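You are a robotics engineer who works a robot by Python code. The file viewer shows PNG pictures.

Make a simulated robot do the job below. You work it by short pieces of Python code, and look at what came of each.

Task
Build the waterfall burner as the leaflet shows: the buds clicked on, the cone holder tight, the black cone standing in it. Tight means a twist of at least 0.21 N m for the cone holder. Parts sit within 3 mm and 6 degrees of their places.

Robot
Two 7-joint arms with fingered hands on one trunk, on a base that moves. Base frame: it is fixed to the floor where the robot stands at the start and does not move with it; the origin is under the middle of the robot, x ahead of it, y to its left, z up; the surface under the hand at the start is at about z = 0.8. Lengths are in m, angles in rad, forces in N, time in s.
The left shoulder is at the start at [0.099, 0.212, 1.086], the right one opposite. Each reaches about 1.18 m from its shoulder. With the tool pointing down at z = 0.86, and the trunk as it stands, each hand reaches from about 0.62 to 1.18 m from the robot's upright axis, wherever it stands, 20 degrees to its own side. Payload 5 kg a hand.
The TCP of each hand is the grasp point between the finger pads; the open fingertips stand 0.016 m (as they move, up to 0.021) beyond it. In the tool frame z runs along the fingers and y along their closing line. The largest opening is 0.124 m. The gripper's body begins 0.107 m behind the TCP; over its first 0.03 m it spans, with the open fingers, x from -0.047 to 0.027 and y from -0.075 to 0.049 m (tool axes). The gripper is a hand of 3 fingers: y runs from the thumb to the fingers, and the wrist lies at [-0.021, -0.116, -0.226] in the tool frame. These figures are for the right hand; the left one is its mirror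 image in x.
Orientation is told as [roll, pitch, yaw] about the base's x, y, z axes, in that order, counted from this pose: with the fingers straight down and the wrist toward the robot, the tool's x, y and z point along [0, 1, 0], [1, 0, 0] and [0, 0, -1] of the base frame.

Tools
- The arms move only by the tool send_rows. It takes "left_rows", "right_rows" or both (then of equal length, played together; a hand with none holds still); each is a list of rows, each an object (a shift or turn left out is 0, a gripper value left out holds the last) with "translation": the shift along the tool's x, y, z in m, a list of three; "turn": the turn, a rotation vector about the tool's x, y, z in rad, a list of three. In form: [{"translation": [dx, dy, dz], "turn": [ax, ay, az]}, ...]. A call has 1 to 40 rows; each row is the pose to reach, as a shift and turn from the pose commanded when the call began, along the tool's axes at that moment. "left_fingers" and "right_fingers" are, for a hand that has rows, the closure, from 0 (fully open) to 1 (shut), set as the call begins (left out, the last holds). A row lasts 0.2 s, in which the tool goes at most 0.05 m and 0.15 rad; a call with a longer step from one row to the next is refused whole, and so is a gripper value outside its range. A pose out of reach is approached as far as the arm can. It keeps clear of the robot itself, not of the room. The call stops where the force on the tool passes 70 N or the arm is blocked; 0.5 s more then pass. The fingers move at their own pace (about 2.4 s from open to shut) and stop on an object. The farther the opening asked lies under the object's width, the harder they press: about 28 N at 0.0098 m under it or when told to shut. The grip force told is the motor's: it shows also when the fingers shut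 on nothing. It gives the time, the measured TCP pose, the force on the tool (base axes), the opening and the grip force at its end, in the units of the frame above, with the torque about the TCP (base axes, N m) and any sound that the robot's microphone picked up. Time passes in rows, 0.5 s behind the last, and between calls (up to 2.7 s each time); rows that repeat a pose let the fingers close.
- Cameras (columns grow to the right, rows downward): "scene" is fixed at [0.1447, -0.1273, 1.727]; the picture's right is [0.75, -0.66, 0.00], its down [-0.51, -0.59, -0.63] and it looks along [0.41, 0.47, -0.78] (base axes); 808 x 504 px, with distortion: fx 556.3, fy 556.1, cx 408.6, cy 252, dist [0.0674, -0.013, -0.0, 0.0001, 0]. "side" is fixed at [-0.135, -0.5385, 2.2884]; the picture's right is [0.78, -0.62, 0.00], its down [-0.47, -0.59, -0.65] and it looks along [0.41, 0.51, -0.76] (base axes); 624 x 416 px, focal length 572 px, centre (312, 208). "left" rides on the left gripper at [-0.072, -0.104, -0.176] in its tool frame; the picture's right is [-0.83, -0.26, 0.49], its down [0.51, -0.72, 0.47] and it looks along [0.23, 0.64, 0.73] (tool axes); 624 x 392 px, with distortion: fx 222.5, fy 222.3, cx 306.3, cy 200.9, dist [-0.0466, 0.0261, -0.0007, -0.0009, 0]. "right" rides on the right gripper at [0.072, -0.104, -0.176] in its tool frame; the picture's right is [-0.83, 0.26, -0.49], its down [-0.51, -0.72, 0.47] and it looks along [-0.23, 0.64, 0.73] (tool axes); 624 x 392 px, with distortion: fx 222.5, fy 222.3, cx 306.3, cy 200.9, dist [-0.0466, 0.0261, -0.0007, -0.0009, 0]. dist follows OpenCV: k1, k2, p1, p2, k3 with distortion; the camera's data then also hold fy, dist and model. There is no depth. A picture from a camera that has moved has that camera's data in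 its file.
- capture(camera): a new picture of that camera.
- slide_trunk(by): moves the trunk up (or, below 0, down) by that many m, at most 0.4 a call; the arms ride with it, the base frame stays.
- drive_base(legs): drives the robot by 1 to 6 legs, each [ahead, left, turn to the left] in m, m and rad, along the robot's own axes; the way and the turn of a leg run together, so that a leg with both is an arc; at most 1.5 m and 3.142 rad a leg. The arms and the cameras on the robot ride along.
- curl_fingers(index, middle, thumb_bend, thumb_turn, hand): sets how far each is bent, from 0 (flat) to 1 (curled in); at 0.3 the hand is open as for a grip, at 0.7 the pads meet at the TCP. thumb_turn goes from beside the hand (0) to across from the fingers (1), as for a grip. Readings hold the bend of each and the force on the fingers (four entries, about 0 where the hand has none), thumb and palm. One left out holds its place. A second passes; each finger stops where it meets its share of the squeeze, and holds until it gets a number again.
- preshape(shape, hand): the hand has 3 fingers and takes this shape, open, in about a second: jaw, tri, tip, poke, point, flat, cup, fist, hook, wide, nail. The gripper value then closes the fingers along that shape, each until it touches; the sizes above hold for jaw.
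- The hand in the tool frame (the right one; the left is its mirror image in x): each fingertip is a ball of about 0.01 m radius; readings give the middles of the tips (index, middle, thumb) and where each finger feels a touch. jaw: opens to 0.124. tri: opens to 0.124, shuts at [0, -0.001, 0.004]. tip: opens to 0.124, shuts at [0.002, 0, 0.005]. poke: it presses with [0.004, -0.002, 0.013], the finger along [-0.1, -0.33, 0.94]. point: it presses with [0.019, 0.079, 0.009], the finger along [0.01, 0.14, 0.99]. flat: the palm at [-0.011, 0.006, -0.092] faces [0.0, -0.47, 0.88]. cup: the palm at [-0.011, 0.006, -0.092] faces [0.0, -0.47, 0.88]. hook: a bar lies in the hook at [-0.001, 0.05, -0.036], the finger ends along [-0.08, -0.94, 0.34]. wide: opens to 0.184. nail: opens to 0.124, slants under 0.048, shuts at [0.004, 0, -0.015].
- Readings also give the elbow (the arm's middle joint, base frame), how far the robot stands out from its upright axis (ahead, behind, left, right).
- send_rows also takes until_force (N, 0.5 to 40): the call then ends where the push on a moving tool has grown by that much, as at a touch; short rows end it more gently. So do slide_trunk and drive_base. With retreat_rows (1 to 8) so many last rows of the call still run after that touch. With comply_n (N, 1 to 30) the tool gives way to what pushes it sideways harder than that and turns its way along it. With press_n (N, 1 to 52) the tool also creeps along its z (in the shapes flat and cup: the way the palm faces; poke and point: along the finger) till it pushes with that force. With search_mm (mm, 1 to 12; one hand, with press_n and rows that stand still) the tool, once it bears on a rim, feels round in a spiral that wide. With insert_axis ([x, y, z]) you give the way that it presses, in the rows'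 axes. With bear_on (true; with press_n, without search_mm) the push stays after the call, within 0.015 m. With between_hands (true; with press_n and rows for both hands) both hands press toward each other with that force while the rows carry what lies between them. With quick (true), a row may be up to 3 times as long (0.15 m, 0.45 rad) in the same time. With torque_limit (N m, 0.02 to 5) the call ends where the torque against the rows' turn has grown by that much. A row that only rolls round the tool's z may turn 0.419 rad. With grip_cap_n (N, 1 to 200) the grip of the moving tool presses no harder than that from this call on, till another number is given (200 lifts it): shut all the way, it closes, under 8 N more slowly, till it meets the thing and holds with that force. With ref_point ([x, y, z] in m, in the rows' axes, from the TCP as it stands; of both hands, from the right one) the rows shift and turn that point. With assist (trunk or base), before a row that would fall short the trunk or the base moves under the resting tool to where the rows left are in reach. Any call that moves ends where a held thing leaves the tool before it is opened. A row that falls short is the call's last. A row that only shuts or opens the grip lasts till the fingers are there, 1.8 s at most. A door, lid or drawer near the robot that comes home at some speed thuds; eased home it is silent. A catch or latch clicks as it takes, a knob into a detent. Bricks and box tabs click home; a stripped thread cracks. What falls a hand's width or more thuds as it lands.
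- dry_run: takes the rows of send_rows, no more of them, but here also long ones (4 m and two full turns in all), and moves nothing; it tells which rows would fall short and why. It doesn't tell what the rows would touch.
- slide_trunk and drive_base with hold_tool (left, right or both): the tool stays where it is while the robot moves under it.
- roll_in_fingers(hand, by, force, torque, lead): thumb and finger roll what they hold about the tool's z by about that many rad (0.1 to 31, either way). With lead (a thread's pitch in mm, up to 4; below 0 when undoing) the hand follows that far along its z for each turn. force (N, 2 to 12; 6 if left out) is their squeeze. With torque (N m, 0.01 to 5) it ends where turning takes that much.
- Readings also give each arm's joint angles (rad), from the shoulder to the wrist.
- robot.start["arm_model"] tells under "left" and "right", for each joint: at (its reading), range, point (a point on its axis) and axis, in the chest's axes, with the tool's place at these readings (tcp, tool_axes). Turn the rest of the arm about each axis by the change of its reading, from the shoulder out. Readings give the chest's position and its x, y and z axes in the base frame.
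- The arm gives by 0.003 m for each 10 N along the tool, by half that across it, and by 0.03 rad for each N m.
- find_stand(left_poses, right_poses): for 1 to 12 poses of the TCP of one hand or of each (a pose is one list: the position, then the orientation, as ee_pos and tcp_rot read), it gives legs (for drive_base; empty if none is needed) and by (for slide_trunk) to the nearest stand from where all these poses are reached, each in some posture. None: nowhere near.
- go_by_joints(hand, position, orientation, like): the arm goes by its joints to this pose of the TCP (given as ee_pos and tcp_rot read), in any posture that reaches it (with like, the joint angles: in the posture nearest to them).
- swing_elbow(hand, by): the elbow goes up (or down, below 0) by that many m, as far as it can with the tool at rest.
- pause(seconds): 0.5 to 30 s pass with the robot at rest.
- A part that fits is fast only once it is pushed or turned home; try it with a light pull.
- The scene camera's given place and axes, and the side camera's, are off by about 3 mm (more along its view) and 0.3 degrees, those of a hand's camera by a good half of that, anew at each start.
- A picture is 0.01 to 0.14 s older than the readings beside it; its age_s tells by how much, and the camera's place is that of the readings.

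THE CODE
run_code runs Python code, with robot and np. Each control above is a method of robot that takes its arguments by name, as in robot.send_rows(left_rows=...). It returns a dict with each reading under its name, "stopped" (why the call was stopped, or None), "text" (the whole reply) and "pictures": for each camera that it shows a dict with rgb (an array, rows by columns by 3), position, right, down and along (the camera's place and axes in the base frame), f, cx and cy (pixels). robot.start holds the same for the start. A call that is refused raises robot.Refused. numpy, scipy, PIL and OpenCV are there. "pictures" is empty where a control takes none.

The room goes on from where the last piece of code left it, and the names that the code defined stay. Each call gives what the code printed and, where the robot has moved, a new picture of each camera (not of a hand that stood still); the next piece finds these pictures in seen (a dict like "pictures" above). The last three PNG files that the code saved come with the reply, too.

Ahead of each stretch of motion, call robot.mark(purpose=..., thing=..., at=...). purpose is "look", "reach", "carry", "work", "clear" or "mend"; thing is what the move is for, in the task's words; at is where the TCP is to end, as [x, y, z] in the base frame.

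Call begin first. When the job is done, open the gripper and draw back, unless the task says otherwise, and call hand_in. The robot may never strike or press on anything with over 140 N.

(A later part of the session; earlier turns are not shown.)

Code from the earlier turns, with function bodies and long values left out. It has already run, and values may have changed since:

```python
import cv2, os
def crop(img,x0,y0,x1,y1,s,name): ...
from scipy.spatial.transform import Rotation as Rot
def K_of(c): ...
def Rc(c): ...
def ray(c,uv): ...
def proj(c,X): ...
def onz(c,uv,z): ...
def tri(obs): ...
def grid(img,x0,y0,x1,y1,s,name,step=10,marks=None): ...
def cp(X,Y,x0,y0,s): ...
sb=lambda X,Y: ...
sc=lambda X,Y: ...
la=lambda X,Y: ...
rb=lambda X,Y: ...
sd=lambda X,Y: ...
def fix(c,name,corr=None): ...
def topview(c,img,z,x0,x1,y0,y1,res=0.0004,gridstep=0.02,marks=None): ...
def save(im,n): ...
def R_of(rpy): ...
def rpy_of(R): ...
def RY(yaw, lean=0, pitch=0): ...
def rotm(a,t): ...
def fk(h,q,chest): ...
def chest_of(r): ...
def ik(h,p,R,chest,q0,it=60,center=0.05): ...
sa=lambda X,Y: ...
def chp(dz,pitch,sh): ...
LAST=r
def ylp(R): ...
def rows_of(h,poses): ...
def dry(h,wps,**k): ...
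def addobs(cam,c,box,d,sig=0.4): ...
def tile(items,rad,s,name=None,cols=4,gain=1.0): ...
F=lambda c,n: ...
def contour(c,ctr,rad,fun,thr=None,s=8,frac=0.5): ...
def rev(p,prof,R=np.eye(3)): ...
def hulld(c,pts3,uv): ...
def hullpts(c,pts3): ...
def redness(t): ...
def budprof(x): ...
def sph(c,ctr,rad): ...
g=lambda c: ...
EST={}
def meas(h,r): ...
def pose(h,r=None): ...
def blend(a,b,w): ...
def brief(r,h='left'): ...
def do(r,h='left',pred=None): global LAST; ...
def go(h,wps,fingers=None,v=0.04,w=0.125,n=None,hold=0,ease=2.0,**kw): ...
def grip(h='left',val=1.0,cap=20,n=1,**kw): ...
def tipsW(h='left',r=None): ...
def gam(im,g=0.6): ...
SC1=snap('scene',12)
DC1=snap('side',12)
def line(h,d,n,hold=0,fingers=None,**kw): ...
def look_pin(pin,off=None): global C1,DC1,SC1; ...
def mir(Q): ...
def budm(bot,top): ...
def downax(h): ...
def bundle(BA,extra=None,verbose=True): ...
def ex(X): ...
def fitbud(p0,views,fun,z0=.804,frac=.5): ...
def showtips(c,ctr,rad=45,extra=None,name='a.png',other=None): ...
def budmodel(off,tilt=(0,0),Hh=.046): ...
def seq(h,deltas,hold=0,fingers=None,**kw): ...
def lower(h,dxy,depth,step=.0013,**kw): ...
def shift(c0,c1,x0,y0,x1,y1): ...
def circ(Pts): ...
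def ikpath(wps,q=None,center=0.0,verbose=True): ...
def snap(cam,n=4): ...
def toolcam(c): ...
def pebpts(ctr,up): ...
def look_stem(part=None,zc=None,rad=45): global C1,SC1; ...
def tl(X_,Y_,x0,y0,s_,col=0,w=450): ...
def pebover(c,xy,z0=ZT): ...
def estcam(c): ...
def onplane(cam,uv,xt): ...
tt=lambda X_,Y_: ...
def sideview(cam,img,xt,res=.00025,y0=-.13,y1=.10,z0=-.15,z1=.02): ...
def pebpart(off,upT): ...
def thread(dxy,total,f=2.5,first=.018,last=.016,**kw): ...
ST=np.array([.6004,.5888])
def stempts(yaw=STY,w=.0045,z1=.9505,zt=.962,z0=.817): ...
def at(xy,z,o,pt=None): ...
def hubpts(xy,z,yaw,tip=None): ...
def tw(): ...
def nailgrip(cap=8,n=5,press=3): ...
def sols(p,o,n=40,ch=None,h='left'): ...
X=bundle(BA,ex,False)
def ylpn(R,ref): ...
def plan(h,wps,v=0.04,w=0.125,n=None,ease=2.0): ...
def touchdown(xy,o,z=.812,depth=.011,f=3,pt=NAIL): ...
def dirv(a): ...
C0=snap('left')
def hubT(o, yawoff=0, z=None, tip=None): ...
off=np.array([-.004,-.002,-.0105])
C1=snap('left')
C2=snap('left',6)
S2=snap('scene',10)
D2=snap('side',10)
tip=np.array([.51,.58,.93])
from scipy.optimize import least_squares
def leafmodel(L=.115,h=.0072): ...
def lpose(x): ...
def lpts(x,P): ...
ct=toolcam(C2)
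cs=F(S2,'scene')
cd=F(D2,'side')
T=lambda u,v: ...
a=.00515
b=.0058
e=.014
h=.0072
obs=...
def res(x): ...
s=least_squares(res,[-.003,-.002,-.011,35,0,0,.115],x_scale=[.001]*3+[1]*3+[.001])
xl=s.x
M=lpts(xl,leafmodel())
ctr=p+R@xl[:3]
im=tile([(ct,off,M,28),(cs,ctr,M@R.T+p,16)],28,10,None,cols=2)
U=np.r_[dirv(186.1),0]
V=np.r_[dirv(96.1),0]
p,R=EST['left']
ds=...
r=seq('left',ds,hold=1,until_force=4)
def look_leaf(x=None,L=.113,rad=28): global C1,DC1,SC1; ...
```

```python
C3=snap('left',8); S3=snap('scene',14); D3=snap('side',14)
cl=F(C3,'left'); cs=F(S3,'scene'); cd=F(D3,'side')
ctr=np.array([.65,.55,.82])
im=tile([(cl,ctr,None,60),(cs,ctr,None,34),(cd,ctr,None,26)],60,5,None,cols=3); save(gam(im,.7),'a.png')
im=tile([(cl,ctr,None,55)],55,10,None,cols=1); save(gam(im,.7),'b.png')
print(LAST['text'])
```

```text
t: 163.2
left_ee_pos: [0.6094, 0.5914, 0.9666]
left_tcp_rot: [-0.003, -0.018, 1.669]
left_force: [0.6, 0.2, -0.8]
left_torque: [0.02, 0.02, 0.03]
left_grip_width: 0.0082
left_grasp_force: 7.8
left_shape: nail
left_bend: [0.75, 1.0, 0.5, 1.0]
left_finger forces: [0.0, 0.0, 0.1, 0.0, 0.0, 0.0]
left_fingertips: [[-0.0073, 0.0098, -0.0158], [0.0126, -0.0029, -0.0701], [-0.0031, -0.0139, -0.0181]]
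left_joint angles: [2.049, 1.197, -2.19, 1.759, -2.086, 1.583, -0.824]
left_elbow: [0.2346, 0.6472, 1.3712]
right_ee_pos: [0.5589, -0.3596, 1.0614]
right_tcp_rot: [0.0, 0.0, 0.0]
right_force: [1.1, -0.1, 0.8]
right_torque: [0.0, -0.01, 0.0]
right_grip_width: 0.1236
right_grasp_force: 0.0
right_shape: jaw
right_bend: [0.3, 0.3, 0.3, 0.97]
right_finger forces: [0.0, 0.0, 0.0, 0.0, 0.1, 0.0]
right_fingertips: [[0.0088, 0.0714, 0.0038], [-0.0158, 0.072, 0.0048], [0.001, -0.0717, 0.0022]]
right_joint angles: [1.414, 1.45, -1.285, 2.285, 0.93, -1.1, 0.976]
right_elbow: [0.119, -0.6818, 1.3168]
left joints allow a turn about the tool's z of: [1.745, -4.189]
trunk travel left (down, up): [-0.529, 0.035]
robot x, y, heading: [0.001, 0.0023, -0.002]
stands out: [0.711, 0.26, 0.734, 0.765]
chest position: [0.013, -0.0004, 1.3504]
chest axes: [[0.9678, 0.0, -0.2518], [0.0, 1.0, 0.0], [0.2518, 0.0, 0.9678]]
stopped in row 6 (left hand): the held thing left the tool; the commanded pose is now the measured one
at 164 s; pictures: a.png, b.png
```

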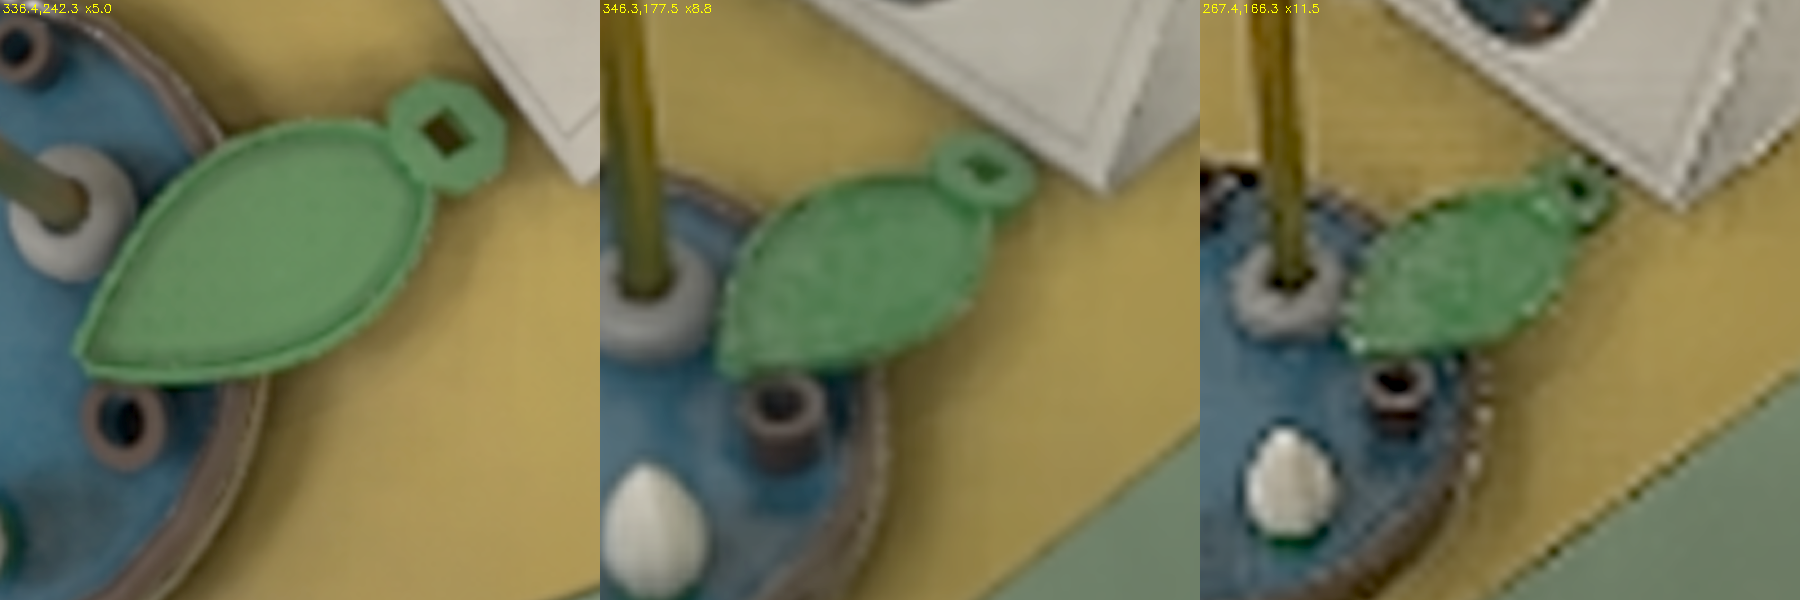

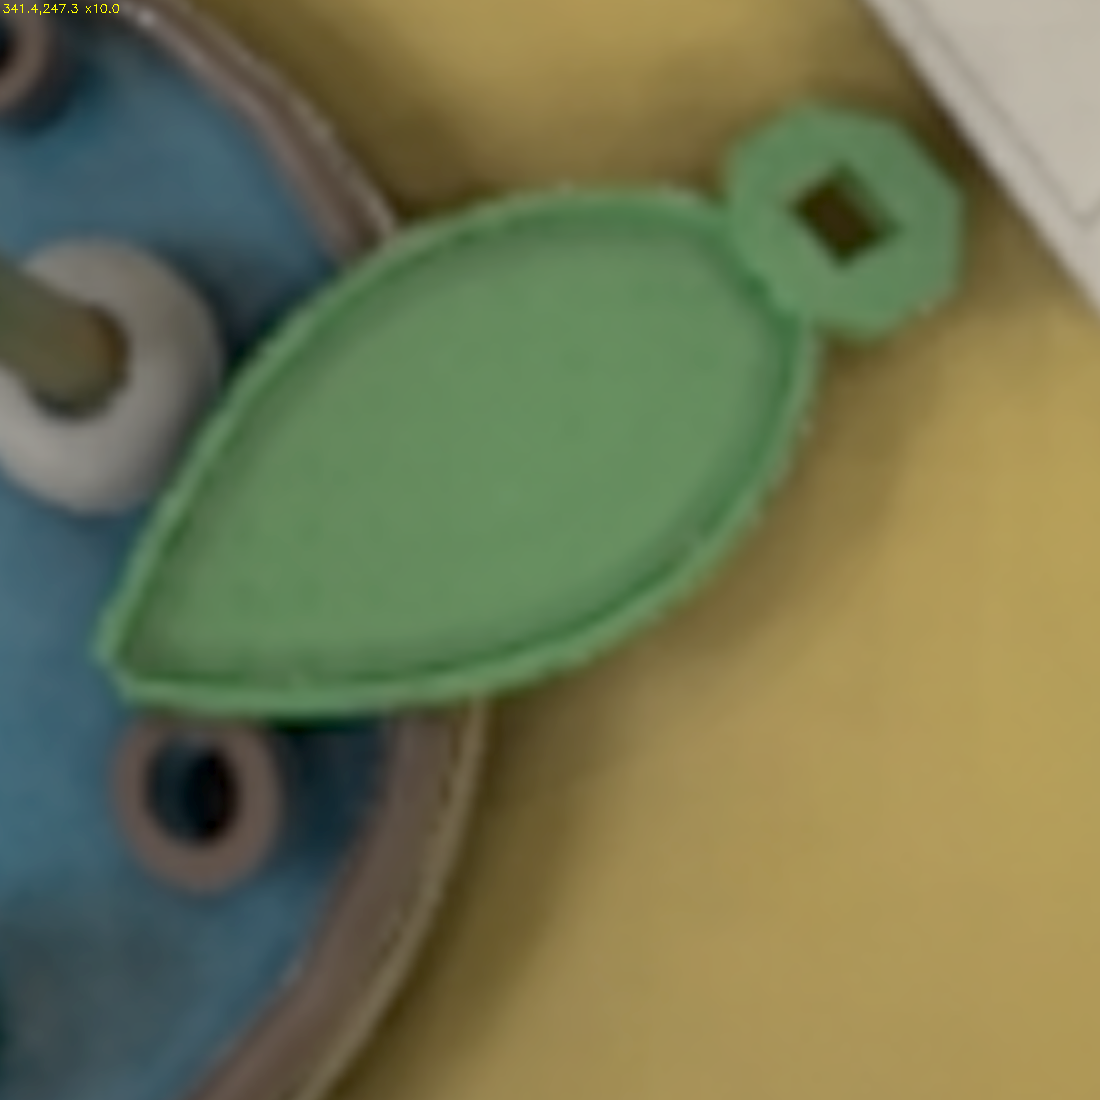

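```python
H1,e=tri([(cl,(425.7,268.7)),(cs,(389.9,196.5)),(cd,(300.2,182.6))]); print(H1,e)
T1,e=tri([(cl,(352.2,314.8)),(cs,(360.1,219.4)),(cd,(280.2,196.4))]); print(T1,e)
d=T1-H1; print(np.linalg.norm(d),np.degrees(np.arctan2(d[1],d[0]))%360,np.degrees(np.arcsin(d[2]/np.linalg.norm(d))))
ax=d/np.linalg.norm(d); sd=np.cross([0,0,1],ax); sd/=np.linalg.norm(sd); nn=np.cross(ax,sd)
def planeview(c,o,ax,sd,x0,x1,y0,y1,res=.00015,g=.7):
    xs=np.arange(x0,x1,res);ys=np.arange(y1,y0,-res);YY,XX=np.meshgrid(ys,xs,indexing='ij')
    Q=o+XX.reshape(-1,1)*ax+YY.reshape(-1,1)*sd
    uv=proj(c,Q).astype(np.float32)
    im=gam(cv2.remap(c['rgb'],uv[:,0].reshape(XX.shape),uv[:,1].reshape(XX.shape),cv2.INTER_CUBIC),g).copy()
    for x in np.arange(np.ceil(x0*100)/100,x1,.01):
        cv2.putText(im,'%d'%round(x*1000),(int((x-x0)/res)-8,10),0,.35,(255,255,0),1)
        for y in np.arange(np.ceil(y0*100)/100,y1,.01): cv2.circle(im,(int(round((x-x0)/res)),int(round((y1-y)/res))),1,(255,255,0),-1)
    for y in np.arange(np.ceil(y0*100)/100,y1,.01): cv2.putText(im,'%d'%round(y*1000),(0,int((y1-y)/res)+4),0,.35,(255,255,0),1)
    return im
save(np.vstack([planeview(c,H1,ax,sd,-.03,.14,-.045,.045) for c in (cl,cs)]),'a.png')
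c=F(C0,'left')
im=tile([(c,np.r_[X['L4'][:2]-[.025,0],.807],None,45),(c,np.r_[X['L6'][:2]-.01,.807],None,45),(c,np.r_[X['L2'][:2]+[.04,0],.807],None,45)],45,6,None,cols=3); save(gam(im,.8),'b.png')
```

```text
[0.7005 0.5779 0.8125] [array([0.67, 0.31]), array([-0.02, -0.1 ]), array([-0.22,  0.01])]
[0.5941 0.5489 0.8363] [array([-0.48, -0.42]), array([-0.04, -0.37]), array([0.22, 0.32])]
0.11276816765319088 195.21659290471874 12.167137305203044
at 164 s; pictures: a.png, b.png
```

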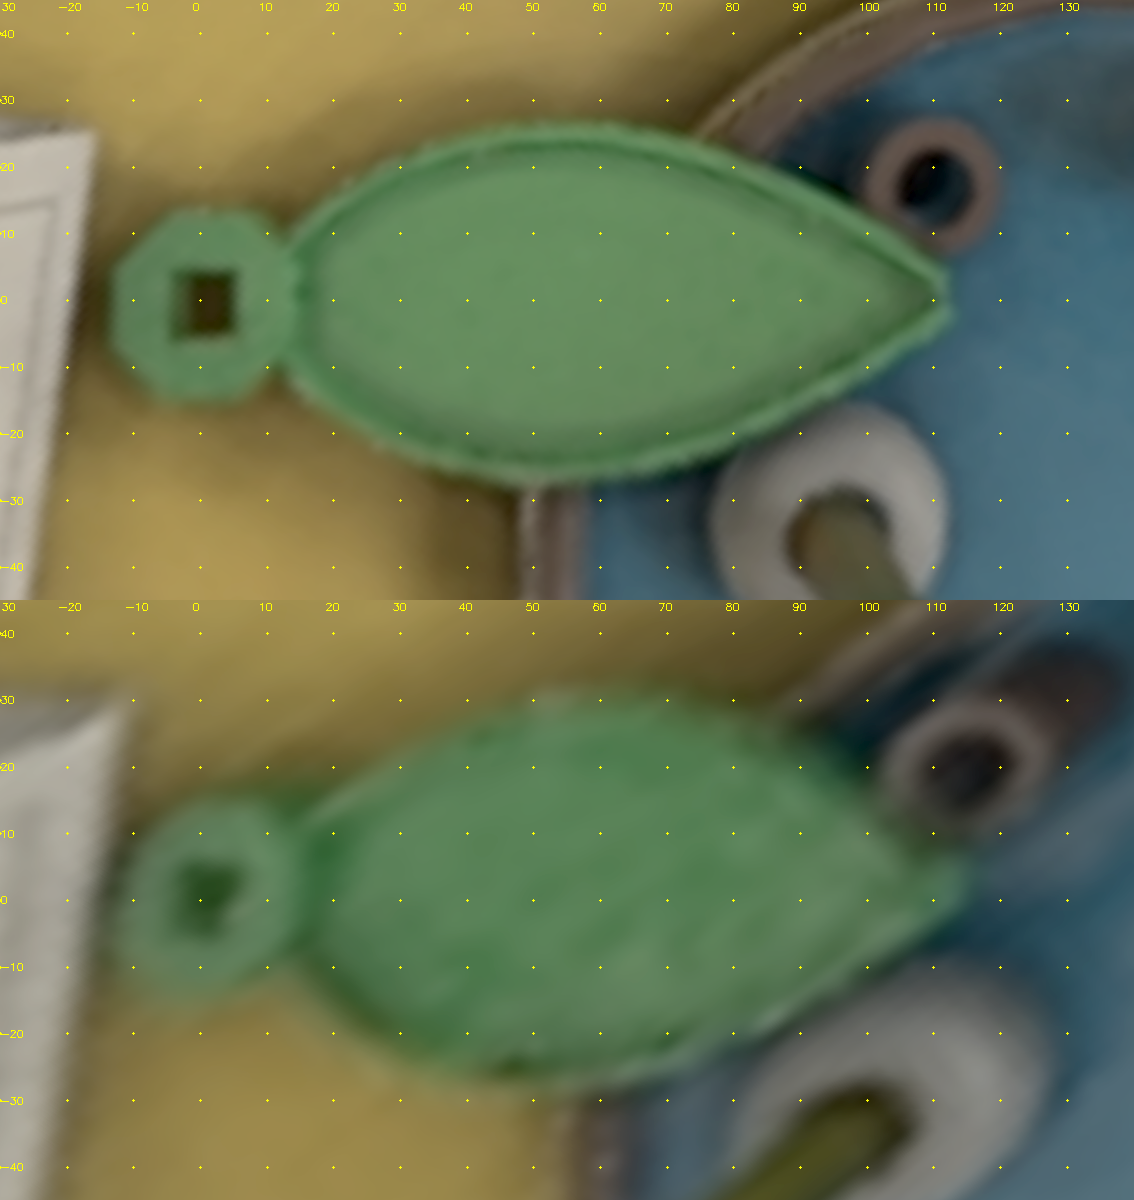

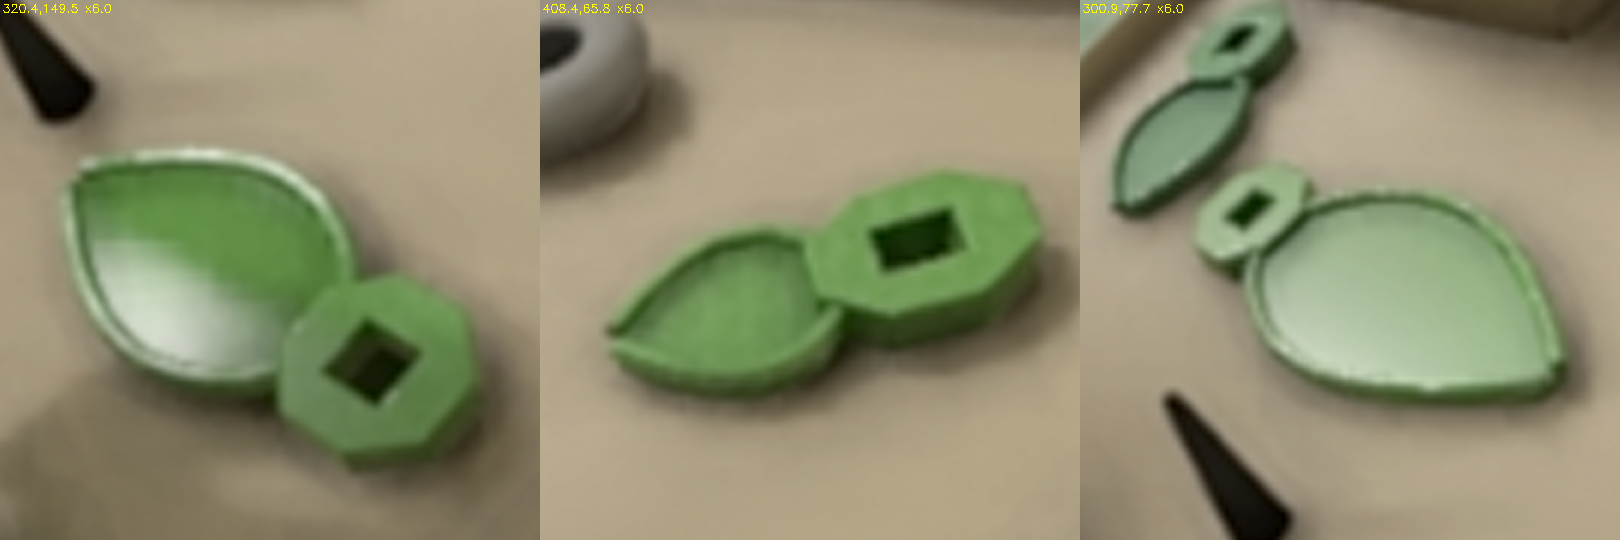

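```python
oL=[105.2,-12.5,-5]
Rg=RY(*oL); print(Rg[:,0],ax, Rg[:,1],-sd)
Gc=H1+ax*.048-nn*.0038     # middle of the blade's edge height at s=48 mm
print(Gc)
tg=Gc-Rg@np.array([0,0,.009])
hov=tg-Rg[:,2]*.085
ikpath([('hov',hov,oL),('tg',tg,oL)])
robot.mark(purpose='mend',thing='largest leaf',at=tg.round(4).tolist())
p,R=EST['left']
r=go('left',[(p+[.04,-.008,.002],[99,-5,-2]),(hov,oL)],v=.025,fingers=0.6)
r=do(robot.preshape(shape='jaw',hand='left'))
```

```text
[-0.9421 -0.256   0.2164] [-0.9433 -0.2566  0.2108] [-0.243   0.9663  0.0851] [-0.2625  0.9649 -0.    ]
[0.6544 0.5653 0.8189]
hov err 0.0000 margin 0.34 [ 1.87  0.86 -2.17  1.32 -1.83  1.67 -0.89] elbow [0.37 0.55 1.34]
tg err 0.0000 margin 0.35 [ 1.76  0.83 -2.18  1.27 -1.84  1.57 -0.84] elbow [0.37 0.55 1.3 ]
t 165.8 stopped: None | left [0.6753 0.5637 0.9113] [105.68 -12.67  -5.05] F [-0.1, -0.7, 0.0] T [0.0, 0.03, -0.01] w 0.0495 g 0.2
   tips [[-0.0029, 0.0355, -0.0123], [0.0122, -0.0051, -0.0565], [-0.0031, -0.0352, -0.0157]] ff [0.0, 0.0, 0.0, 0.0, 0.1, 0.0] bend [0.62, 0.93, 0.44, 1.0] q [1.874, 0.86, -2.166, 1.314, -1.822, 1.674, -0.892] elb [0.3706, 0.556, 1.3398]
t 166.7 stopped: None | left [0.6755 0.5636 0.9112] [105.62 -12.67  -5.05] F [0.0, 0.3, 0.4] T [0.05, -0.03, 0.03] w 0.1179 g 0.0
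   tips [[-0.008, 0.0729, 0.0028], [0.0149, 0.0649, 0.0058], [-0.0013, -0.0721, 0.0022]] ff [0.0, 0.0, 0.1, 0.0, 0.1, 0.1] bend [0.3, 0.34, 0.31, 0.97] q [1.876, 0.86, -2.166, 1.314, -1.822, 1.672, -0.892] elb [0.3706, 0.556, 1.3398]
at 167 s; pictures: scene, left, side
```

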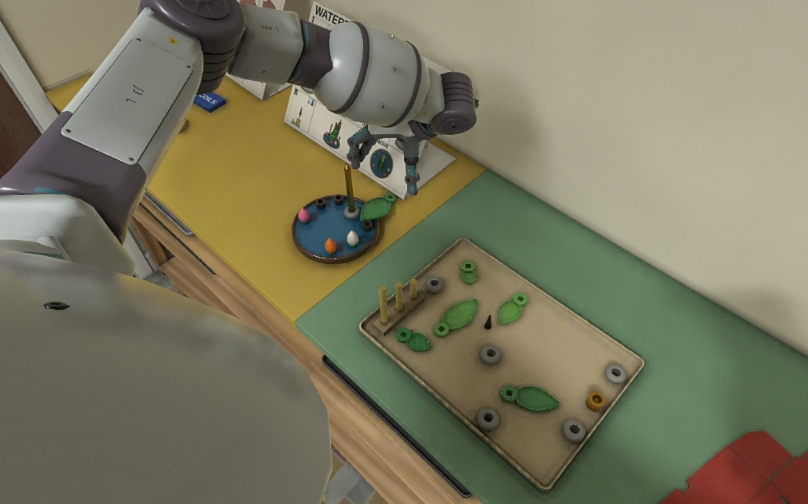

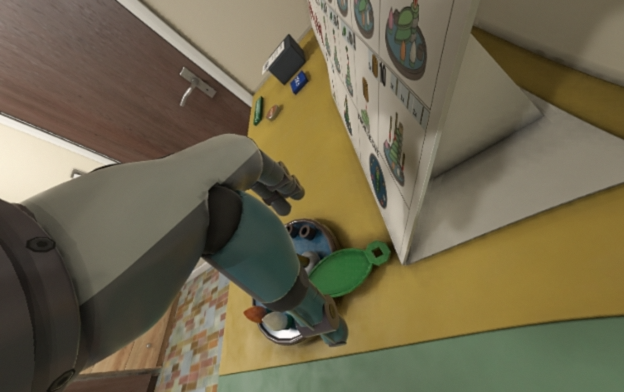

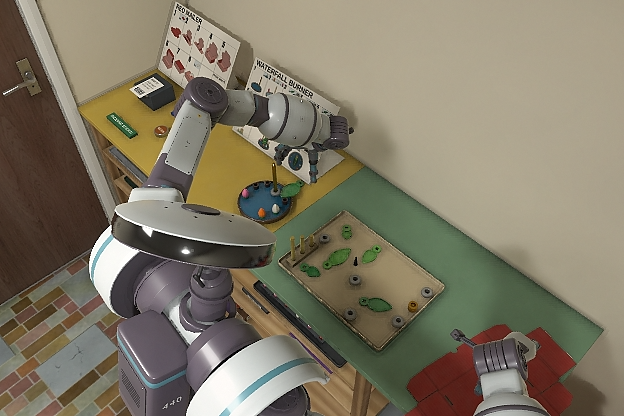

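```python
r=go('left',[(tg-Rg[:,2]*.02,oL)],v=.015,fingers=0.43,hold=1)
C4=snap('left',6); S4=snap('scene',8); cl4=F(C4,'left'); cs4=F(S4,'scene')
def leafout(L,W,n=14):
    s=np.array([13,20,30,40,50,56,60,70,80,90,100,108,113])/113; w=np.array([9,15.5,21.5,25,26.6,26.7,26.5,24.7,21.5,16.8,11,5.5,2])/26.7
    ss=.013+(s*113-13)/100*(L-.013); ww=w*W/2
    return np.vstack([np.c_[ss,ww,np.full(13,.002)],np.c_[ss,-ww,np.full(13,.002)]])
LM1=np.vstack([leafmodel(.113),leafout(.113,.0534)])
Rl=np.c_[ax,-sd,-nn]@Rot.from_euler('x',-4.6,degrees=True).as_matrix()
LW=LM1@Rl.T+H1
tws=tipsW(); print(((tws-H1)@Rl).round(4))
its=[(c,Gc,np.vstack([LW]+[sph(c,t,.009)[::2] for t in tws]),rad) for c,rad in((cl4,70),(cs4,40))]
save(gam(tile(its,70,5.5,None,cols=2),.7),'a.png')
```

```text
t 168.6 stopped: None | left [0.6613 0.5644 0.8465] [105.01 -12.56  -4.93] F [-0.8, 0.5, -0.6] T [-0.01, -0.05, 0.03] w 0.0711 g 0.1
   tips [[-0.0085, 0.0446, 0.0054], [0.0155, 0.0452, 0.0052], [0.0, -0.0462, 0.0036]] ff [0.0, 0.0, 0.1, 0.0, 0.0, 0.0] bend [0.47, 0.47, 0.47, 1.0] q [1.78, 0.845, -2.168, 1.285, -1.847, 1.595, -0.859] elb [0.3721, 0.5488, 1.3127]
[[ 0.0391  0.044  -0.0198]
 [ 0.0631  0.0446 -0.0201]
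 [ 0.0478 -0.0468 -0.021 ]]
at 169 s; pictures: scene, left, side, a.png
```

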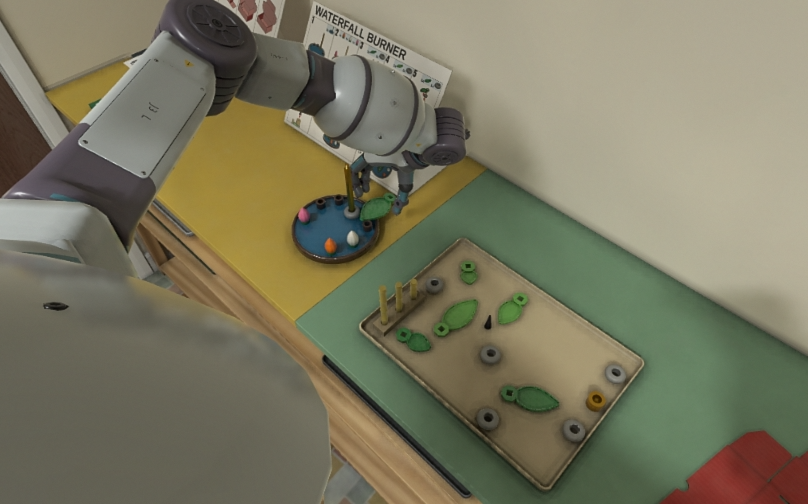

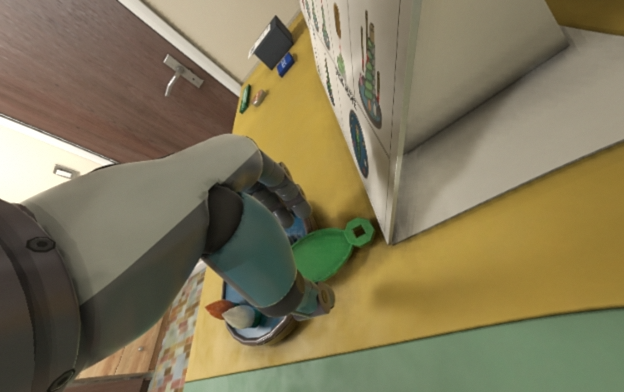

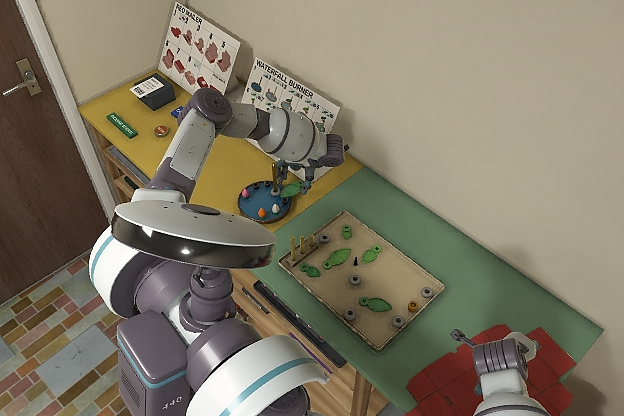

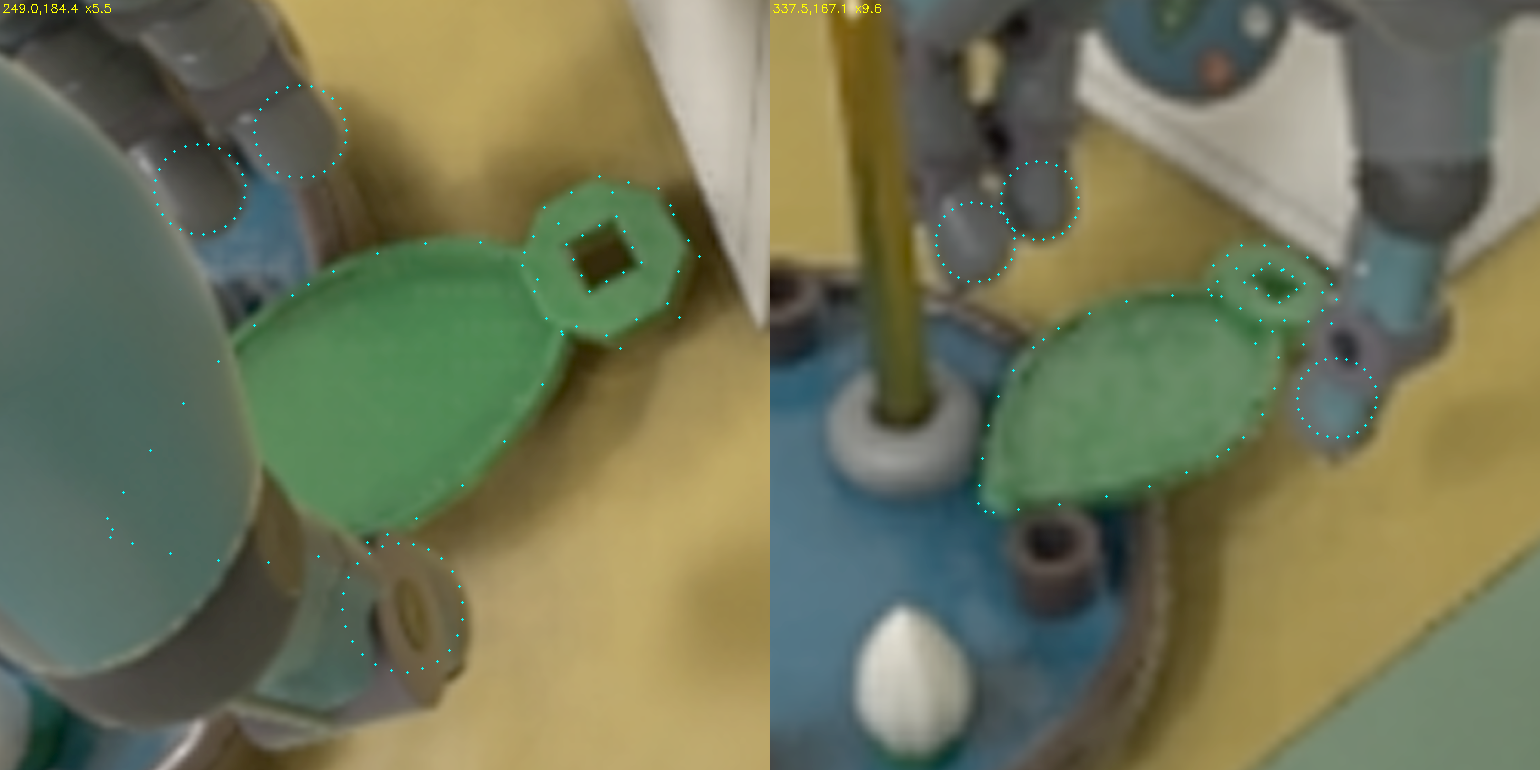

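```python
p,R=EST['left']
ds=[R[:,2]*d+R[:,0]*.0005-R[:,1]*(-.0008) for d in [.004,.008,.012,.015,.018,.02,.0215,.023,.0245,.026,.027]]
r=seq('left',ds,until_force=2.5,fingers=0.47); tw()
print(((tipsW()-H1)@Rl).round(4))
```

```text
t 170.9 stopped: stopped in row 9 (left hand): the force on the tool changed by as much as was asked; the commanded pose now lies on the row's line, as far along as the tool got | left [0.656  0.5654 0.8267] [105.03 -12.56  -5.05] F [1.6, 0.1, -0.1] T [0.0, 0.0, 0.01] w 0.0656 g 0.0
   tips [[-0.0083, 0.043, 0.0049], [0.0155, 0.0429, 0.0054], [0.0005, -0.0441, 0.0035]] ff [0.0, 0.4, 0.0, 0.0, 0.0, 0.0] bend [0.49, 0.49, 0.49, 1.0] q [1.749, 0.836, -2.168, 1.272, -1.854, 1.571, -0.848] elb [0.3697, 0.5457, 1.297]
   >> left_touch: [-, [0.0101, 0.0407, 0.016], -]
   >> stopped in row 9 (left hand): the force on the tool changed by as much as was asked; the commanded pose now lies on the row's line, as far along as the tool got
   touch world [None, [0.633, 0.6027, 0.8168], None] tips z [0.8238 0.8196]
[[ 0.0397  0.043   0.0005]
 [ 0.0635  0.043   0.0008]
 [ 0.0488 -0.0441 -0.0003]]
at 171 s; pictures: scene, left, side
```

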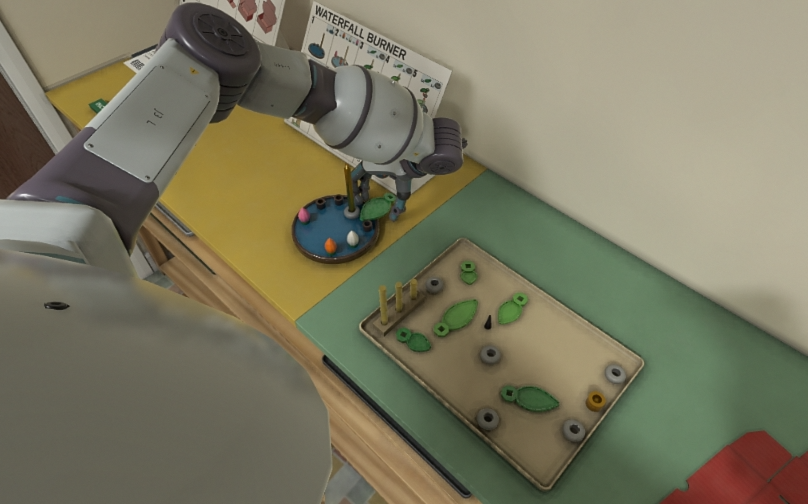

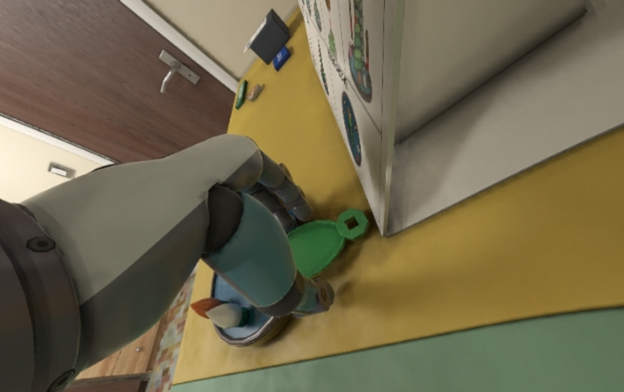

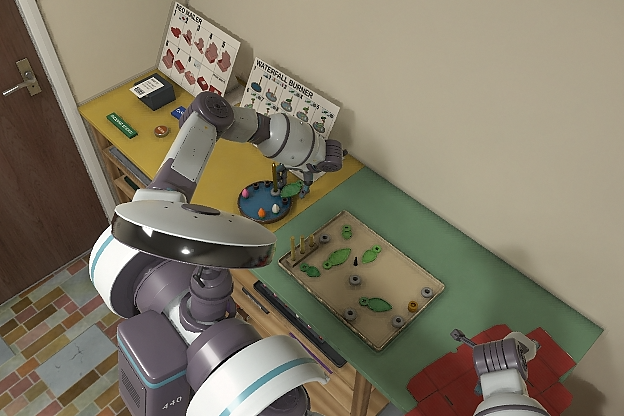

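```python
r=grip('left',1.0,cap=10,n=1); tw()
print(((tipsW()-H1)@Rl).round(4))
C5=snap('left',5)
tl=LAST.get('left_touch',[])
if sum(t is not None for t in tl)>=3 and LAST['left_grasp_force']>4:
    p,R=EST['left']
    r=seq('left',[[0,0,d] for d in (.001,.0025,.005,.008,.011,.013)],hold=1); tw()
C6=snap('left',5)
o_=np.array([-.03,0,.008])
save(gam(tile([(toolcam(C5),o_,None,60),(toolcam(C6),o_,None,60)],60,6,None,cols=2),.7),'a.png')
```

```text
t 172.2 stopped: None | left [0.6562 0.5659 0.8282] [104.93 -12.5   -5.11] F [0.3, 2.2, 4.6] T [0.14, 0.11, -0.04] w 0.0473 g 0.1
   tips [[-0.0079, 0.0332, 0.0058], [0.0162, 0.0331, 0.0059], [-0.0002, -0.0381, 0.0046]] ff [0.1, 4.5, 0.0, 0.0, 0.2, 0.0] bend [0.55, 0.55, 0.53, 1.0] q [1.751, 0.84, -2.168, 1.272, -1.855, 1.571, -0.846] elb [0.3718, 0.5488, 1.2984]
   >> left_mean force: [-0.22, 1.1, 1.68]
   >> left_touch: [-, [0.0097, 0.03, 0.0156], [0.0007, -0.028, 0.0047]]
   touch world [None, [0.6362, 0.5927, 0.817], [0.661, 0.5385, 0.8206]] tips z [0.823  0.8196]
[[ 0.0401  0.0335  0.0007]
 [ 0.0642  0.0335  0.0006]
 [ 0.0481 -0.0378  0.0001]]
at 172 s; pictures: scene, left, side, a.png
```

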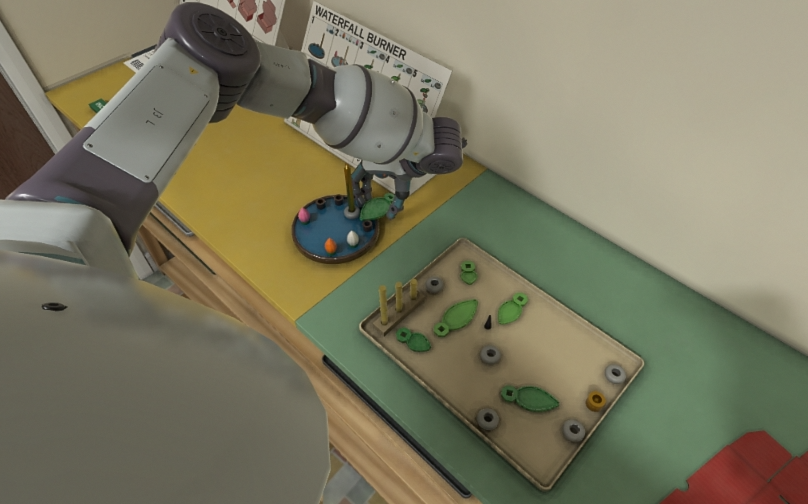

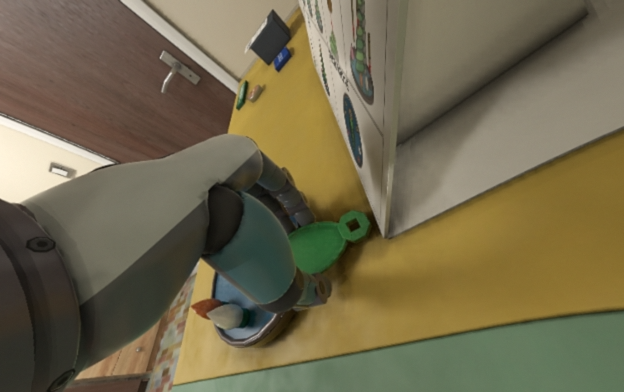

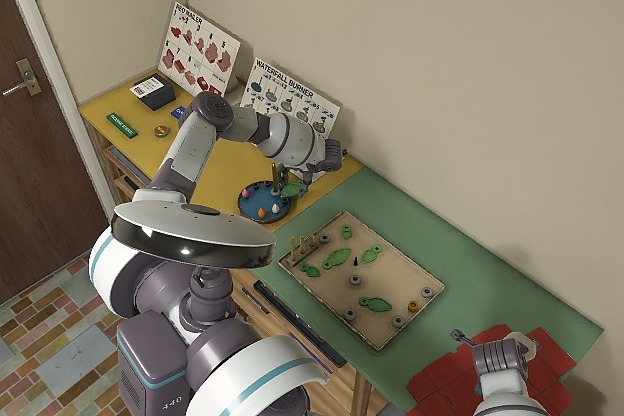

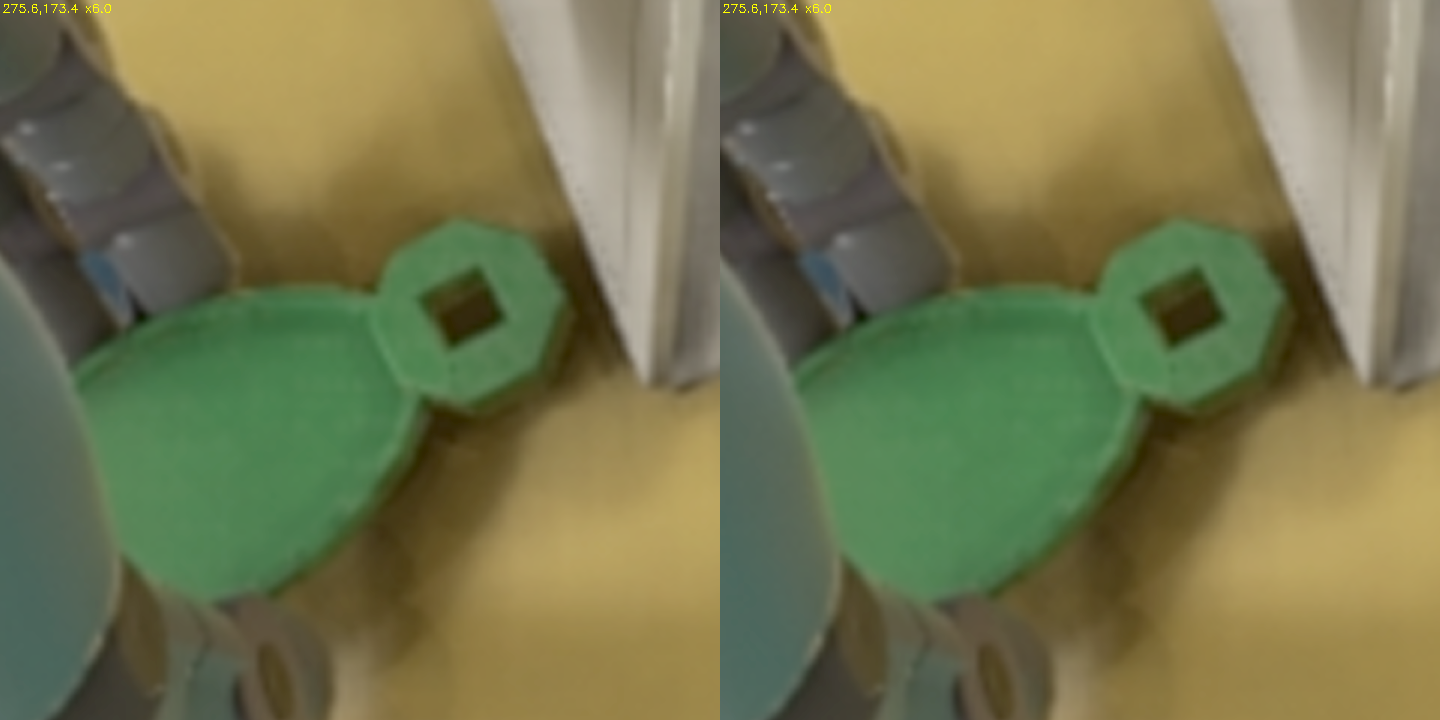

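```python
r=grip('left',1.0,cap=10,n=4); tw()
print(((tipsW()-H1)@Rl).round(4))
C6=snap('left',5)
save(gam(tile([(toolcam(C5),o_,None,60),(toolcam(C6),o_,None,60)],60,6,None,cols=2),.7),'a.png')
```

```text
t 173.2 stopped: None | left [0.6564 0.5654 0.828 ] [104.89 -12.39  -4.99] F [-0.4, 2.1, 3.9] T [0.13, 0.1, 0.0] w 0.0447 g 10.0
   tips [[-0.0087, 0.0315, 0.005], [0.0159, 0.0312, 0.0056], [0.0003, -0.0349, 0.0038]] ff [5.7, 6.6, 0.1, 0.1, 8.8, 0.1] bend [0.56, 0.56, 0.55, 1.0] q [1.751, 0.84, -2.168, 1.274, -1.855, 1.569, -0.846] elb [0.3708, 0.5472, 1.299]
   >> left_mean force: [-0.51, 2.29, 3.41]
   >> left_touch: [[-0.0081, 0.0232, 0.0053], [0.0115, 0.026, 0.0115], [0.0008, -0.0266, 0.0045]]
   touch world [[0.6571, 0.5902, 0.8228], [0.6366, 0.5881, 0.8212], [0.6608, 0.5397, 0.8212]] tips z [0.8237 0.8211]
[[ 0.0392  0.0316 -0.0004]
 [ 0.0638  0.0314  0.0001]
 [ 0.0486 -0.0348 -0.0011]]
at 173 s; pictures: scene, side, a.png
```

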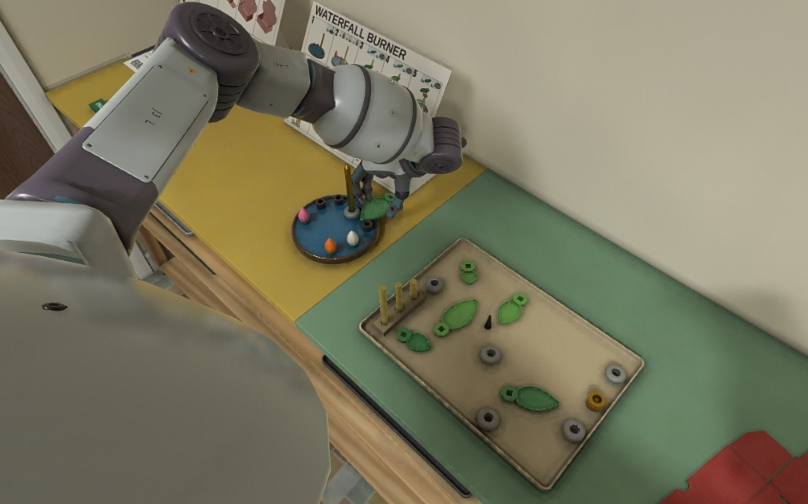

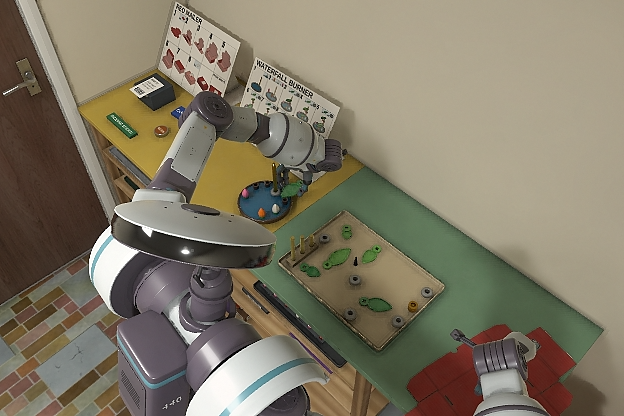

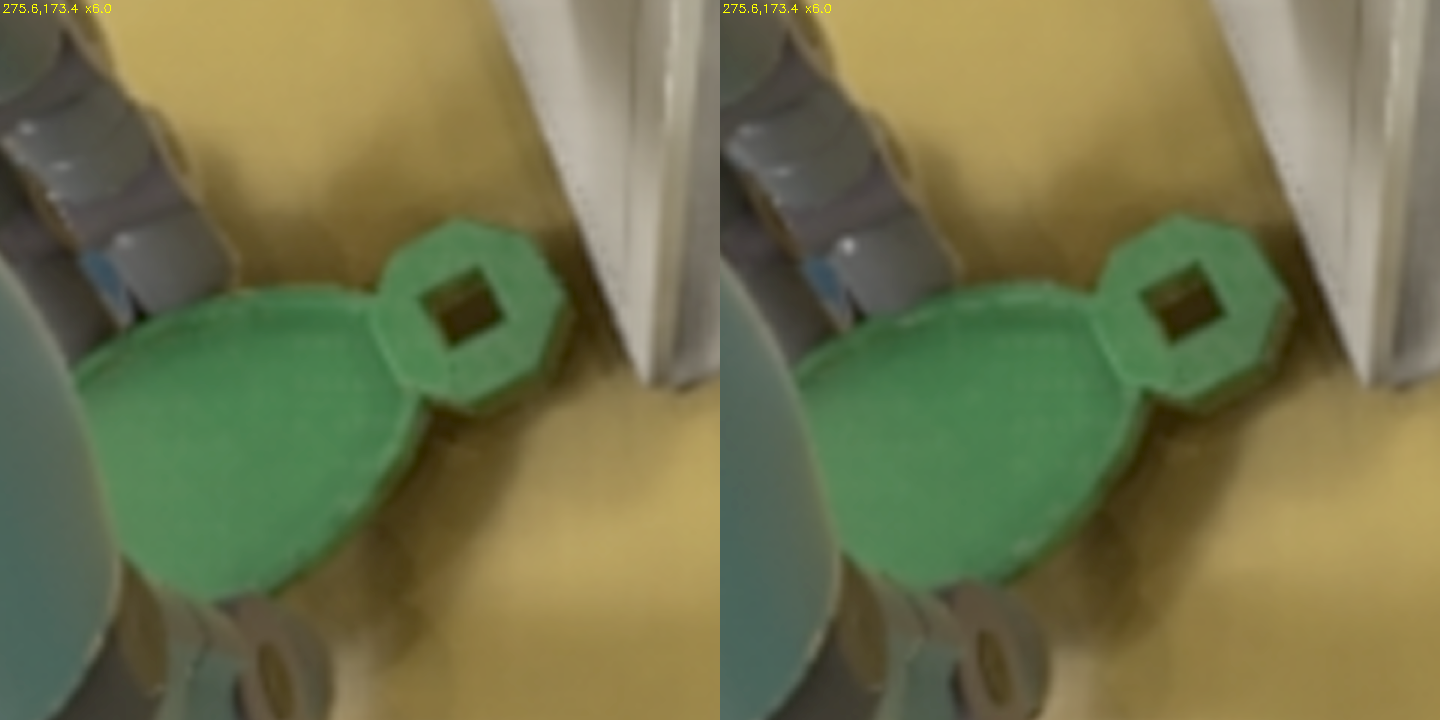

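```python
p,R=EST['left']
r=seq('left',[np.array([0,0,d]) for d in (.001,.003,.006,.01,.015,.02,.023)],hold=1); tw()
C7=snap('left',5)
save(gam(tile([(toolcam(C6),o_,None,60),(toolcam(C7),o_,None,60)],60,6,None,cols=2),.7),'a.png')
```

```text
t 175.0 stopped: None | left [0.6567 0.5666 0.8492] [104.96 -12.39  -4.75] F [0.7, -0.7, -0.7] T [0.01, -0.01, 0.0] w 0.0438 g 9.8
   tips [[-0.0092, 0.0304, 0.0048], [0.0154, 0.0298, 0.0052], [0.0004, -0.036, 0.0037]] ff [5.2, 4.2, 0.1, 0.1, 9.4, 0.0] bend [0.57, 0.56, 0.55, 1.0] q [1.785, 0.864, -2.161, 1.312, -1.857, 1.599, -0.848] elb [0.3662, 0.5566, 1.3082]
   >> left_touch: [[-0.0079, 0.0229, 0.005], [0.0137, 0.0227, 0.006], [0.0006, -0.0278, 0.0048]]
   touch world [[0.6573, 0.5903, 0.8453], [0.6367, 0.5847, 0.849], [0.6615, 0.5391, 0.8431]] tips z [0.8458 0.8435]
at 175 s; pictures: scene, left, side, a.png
```

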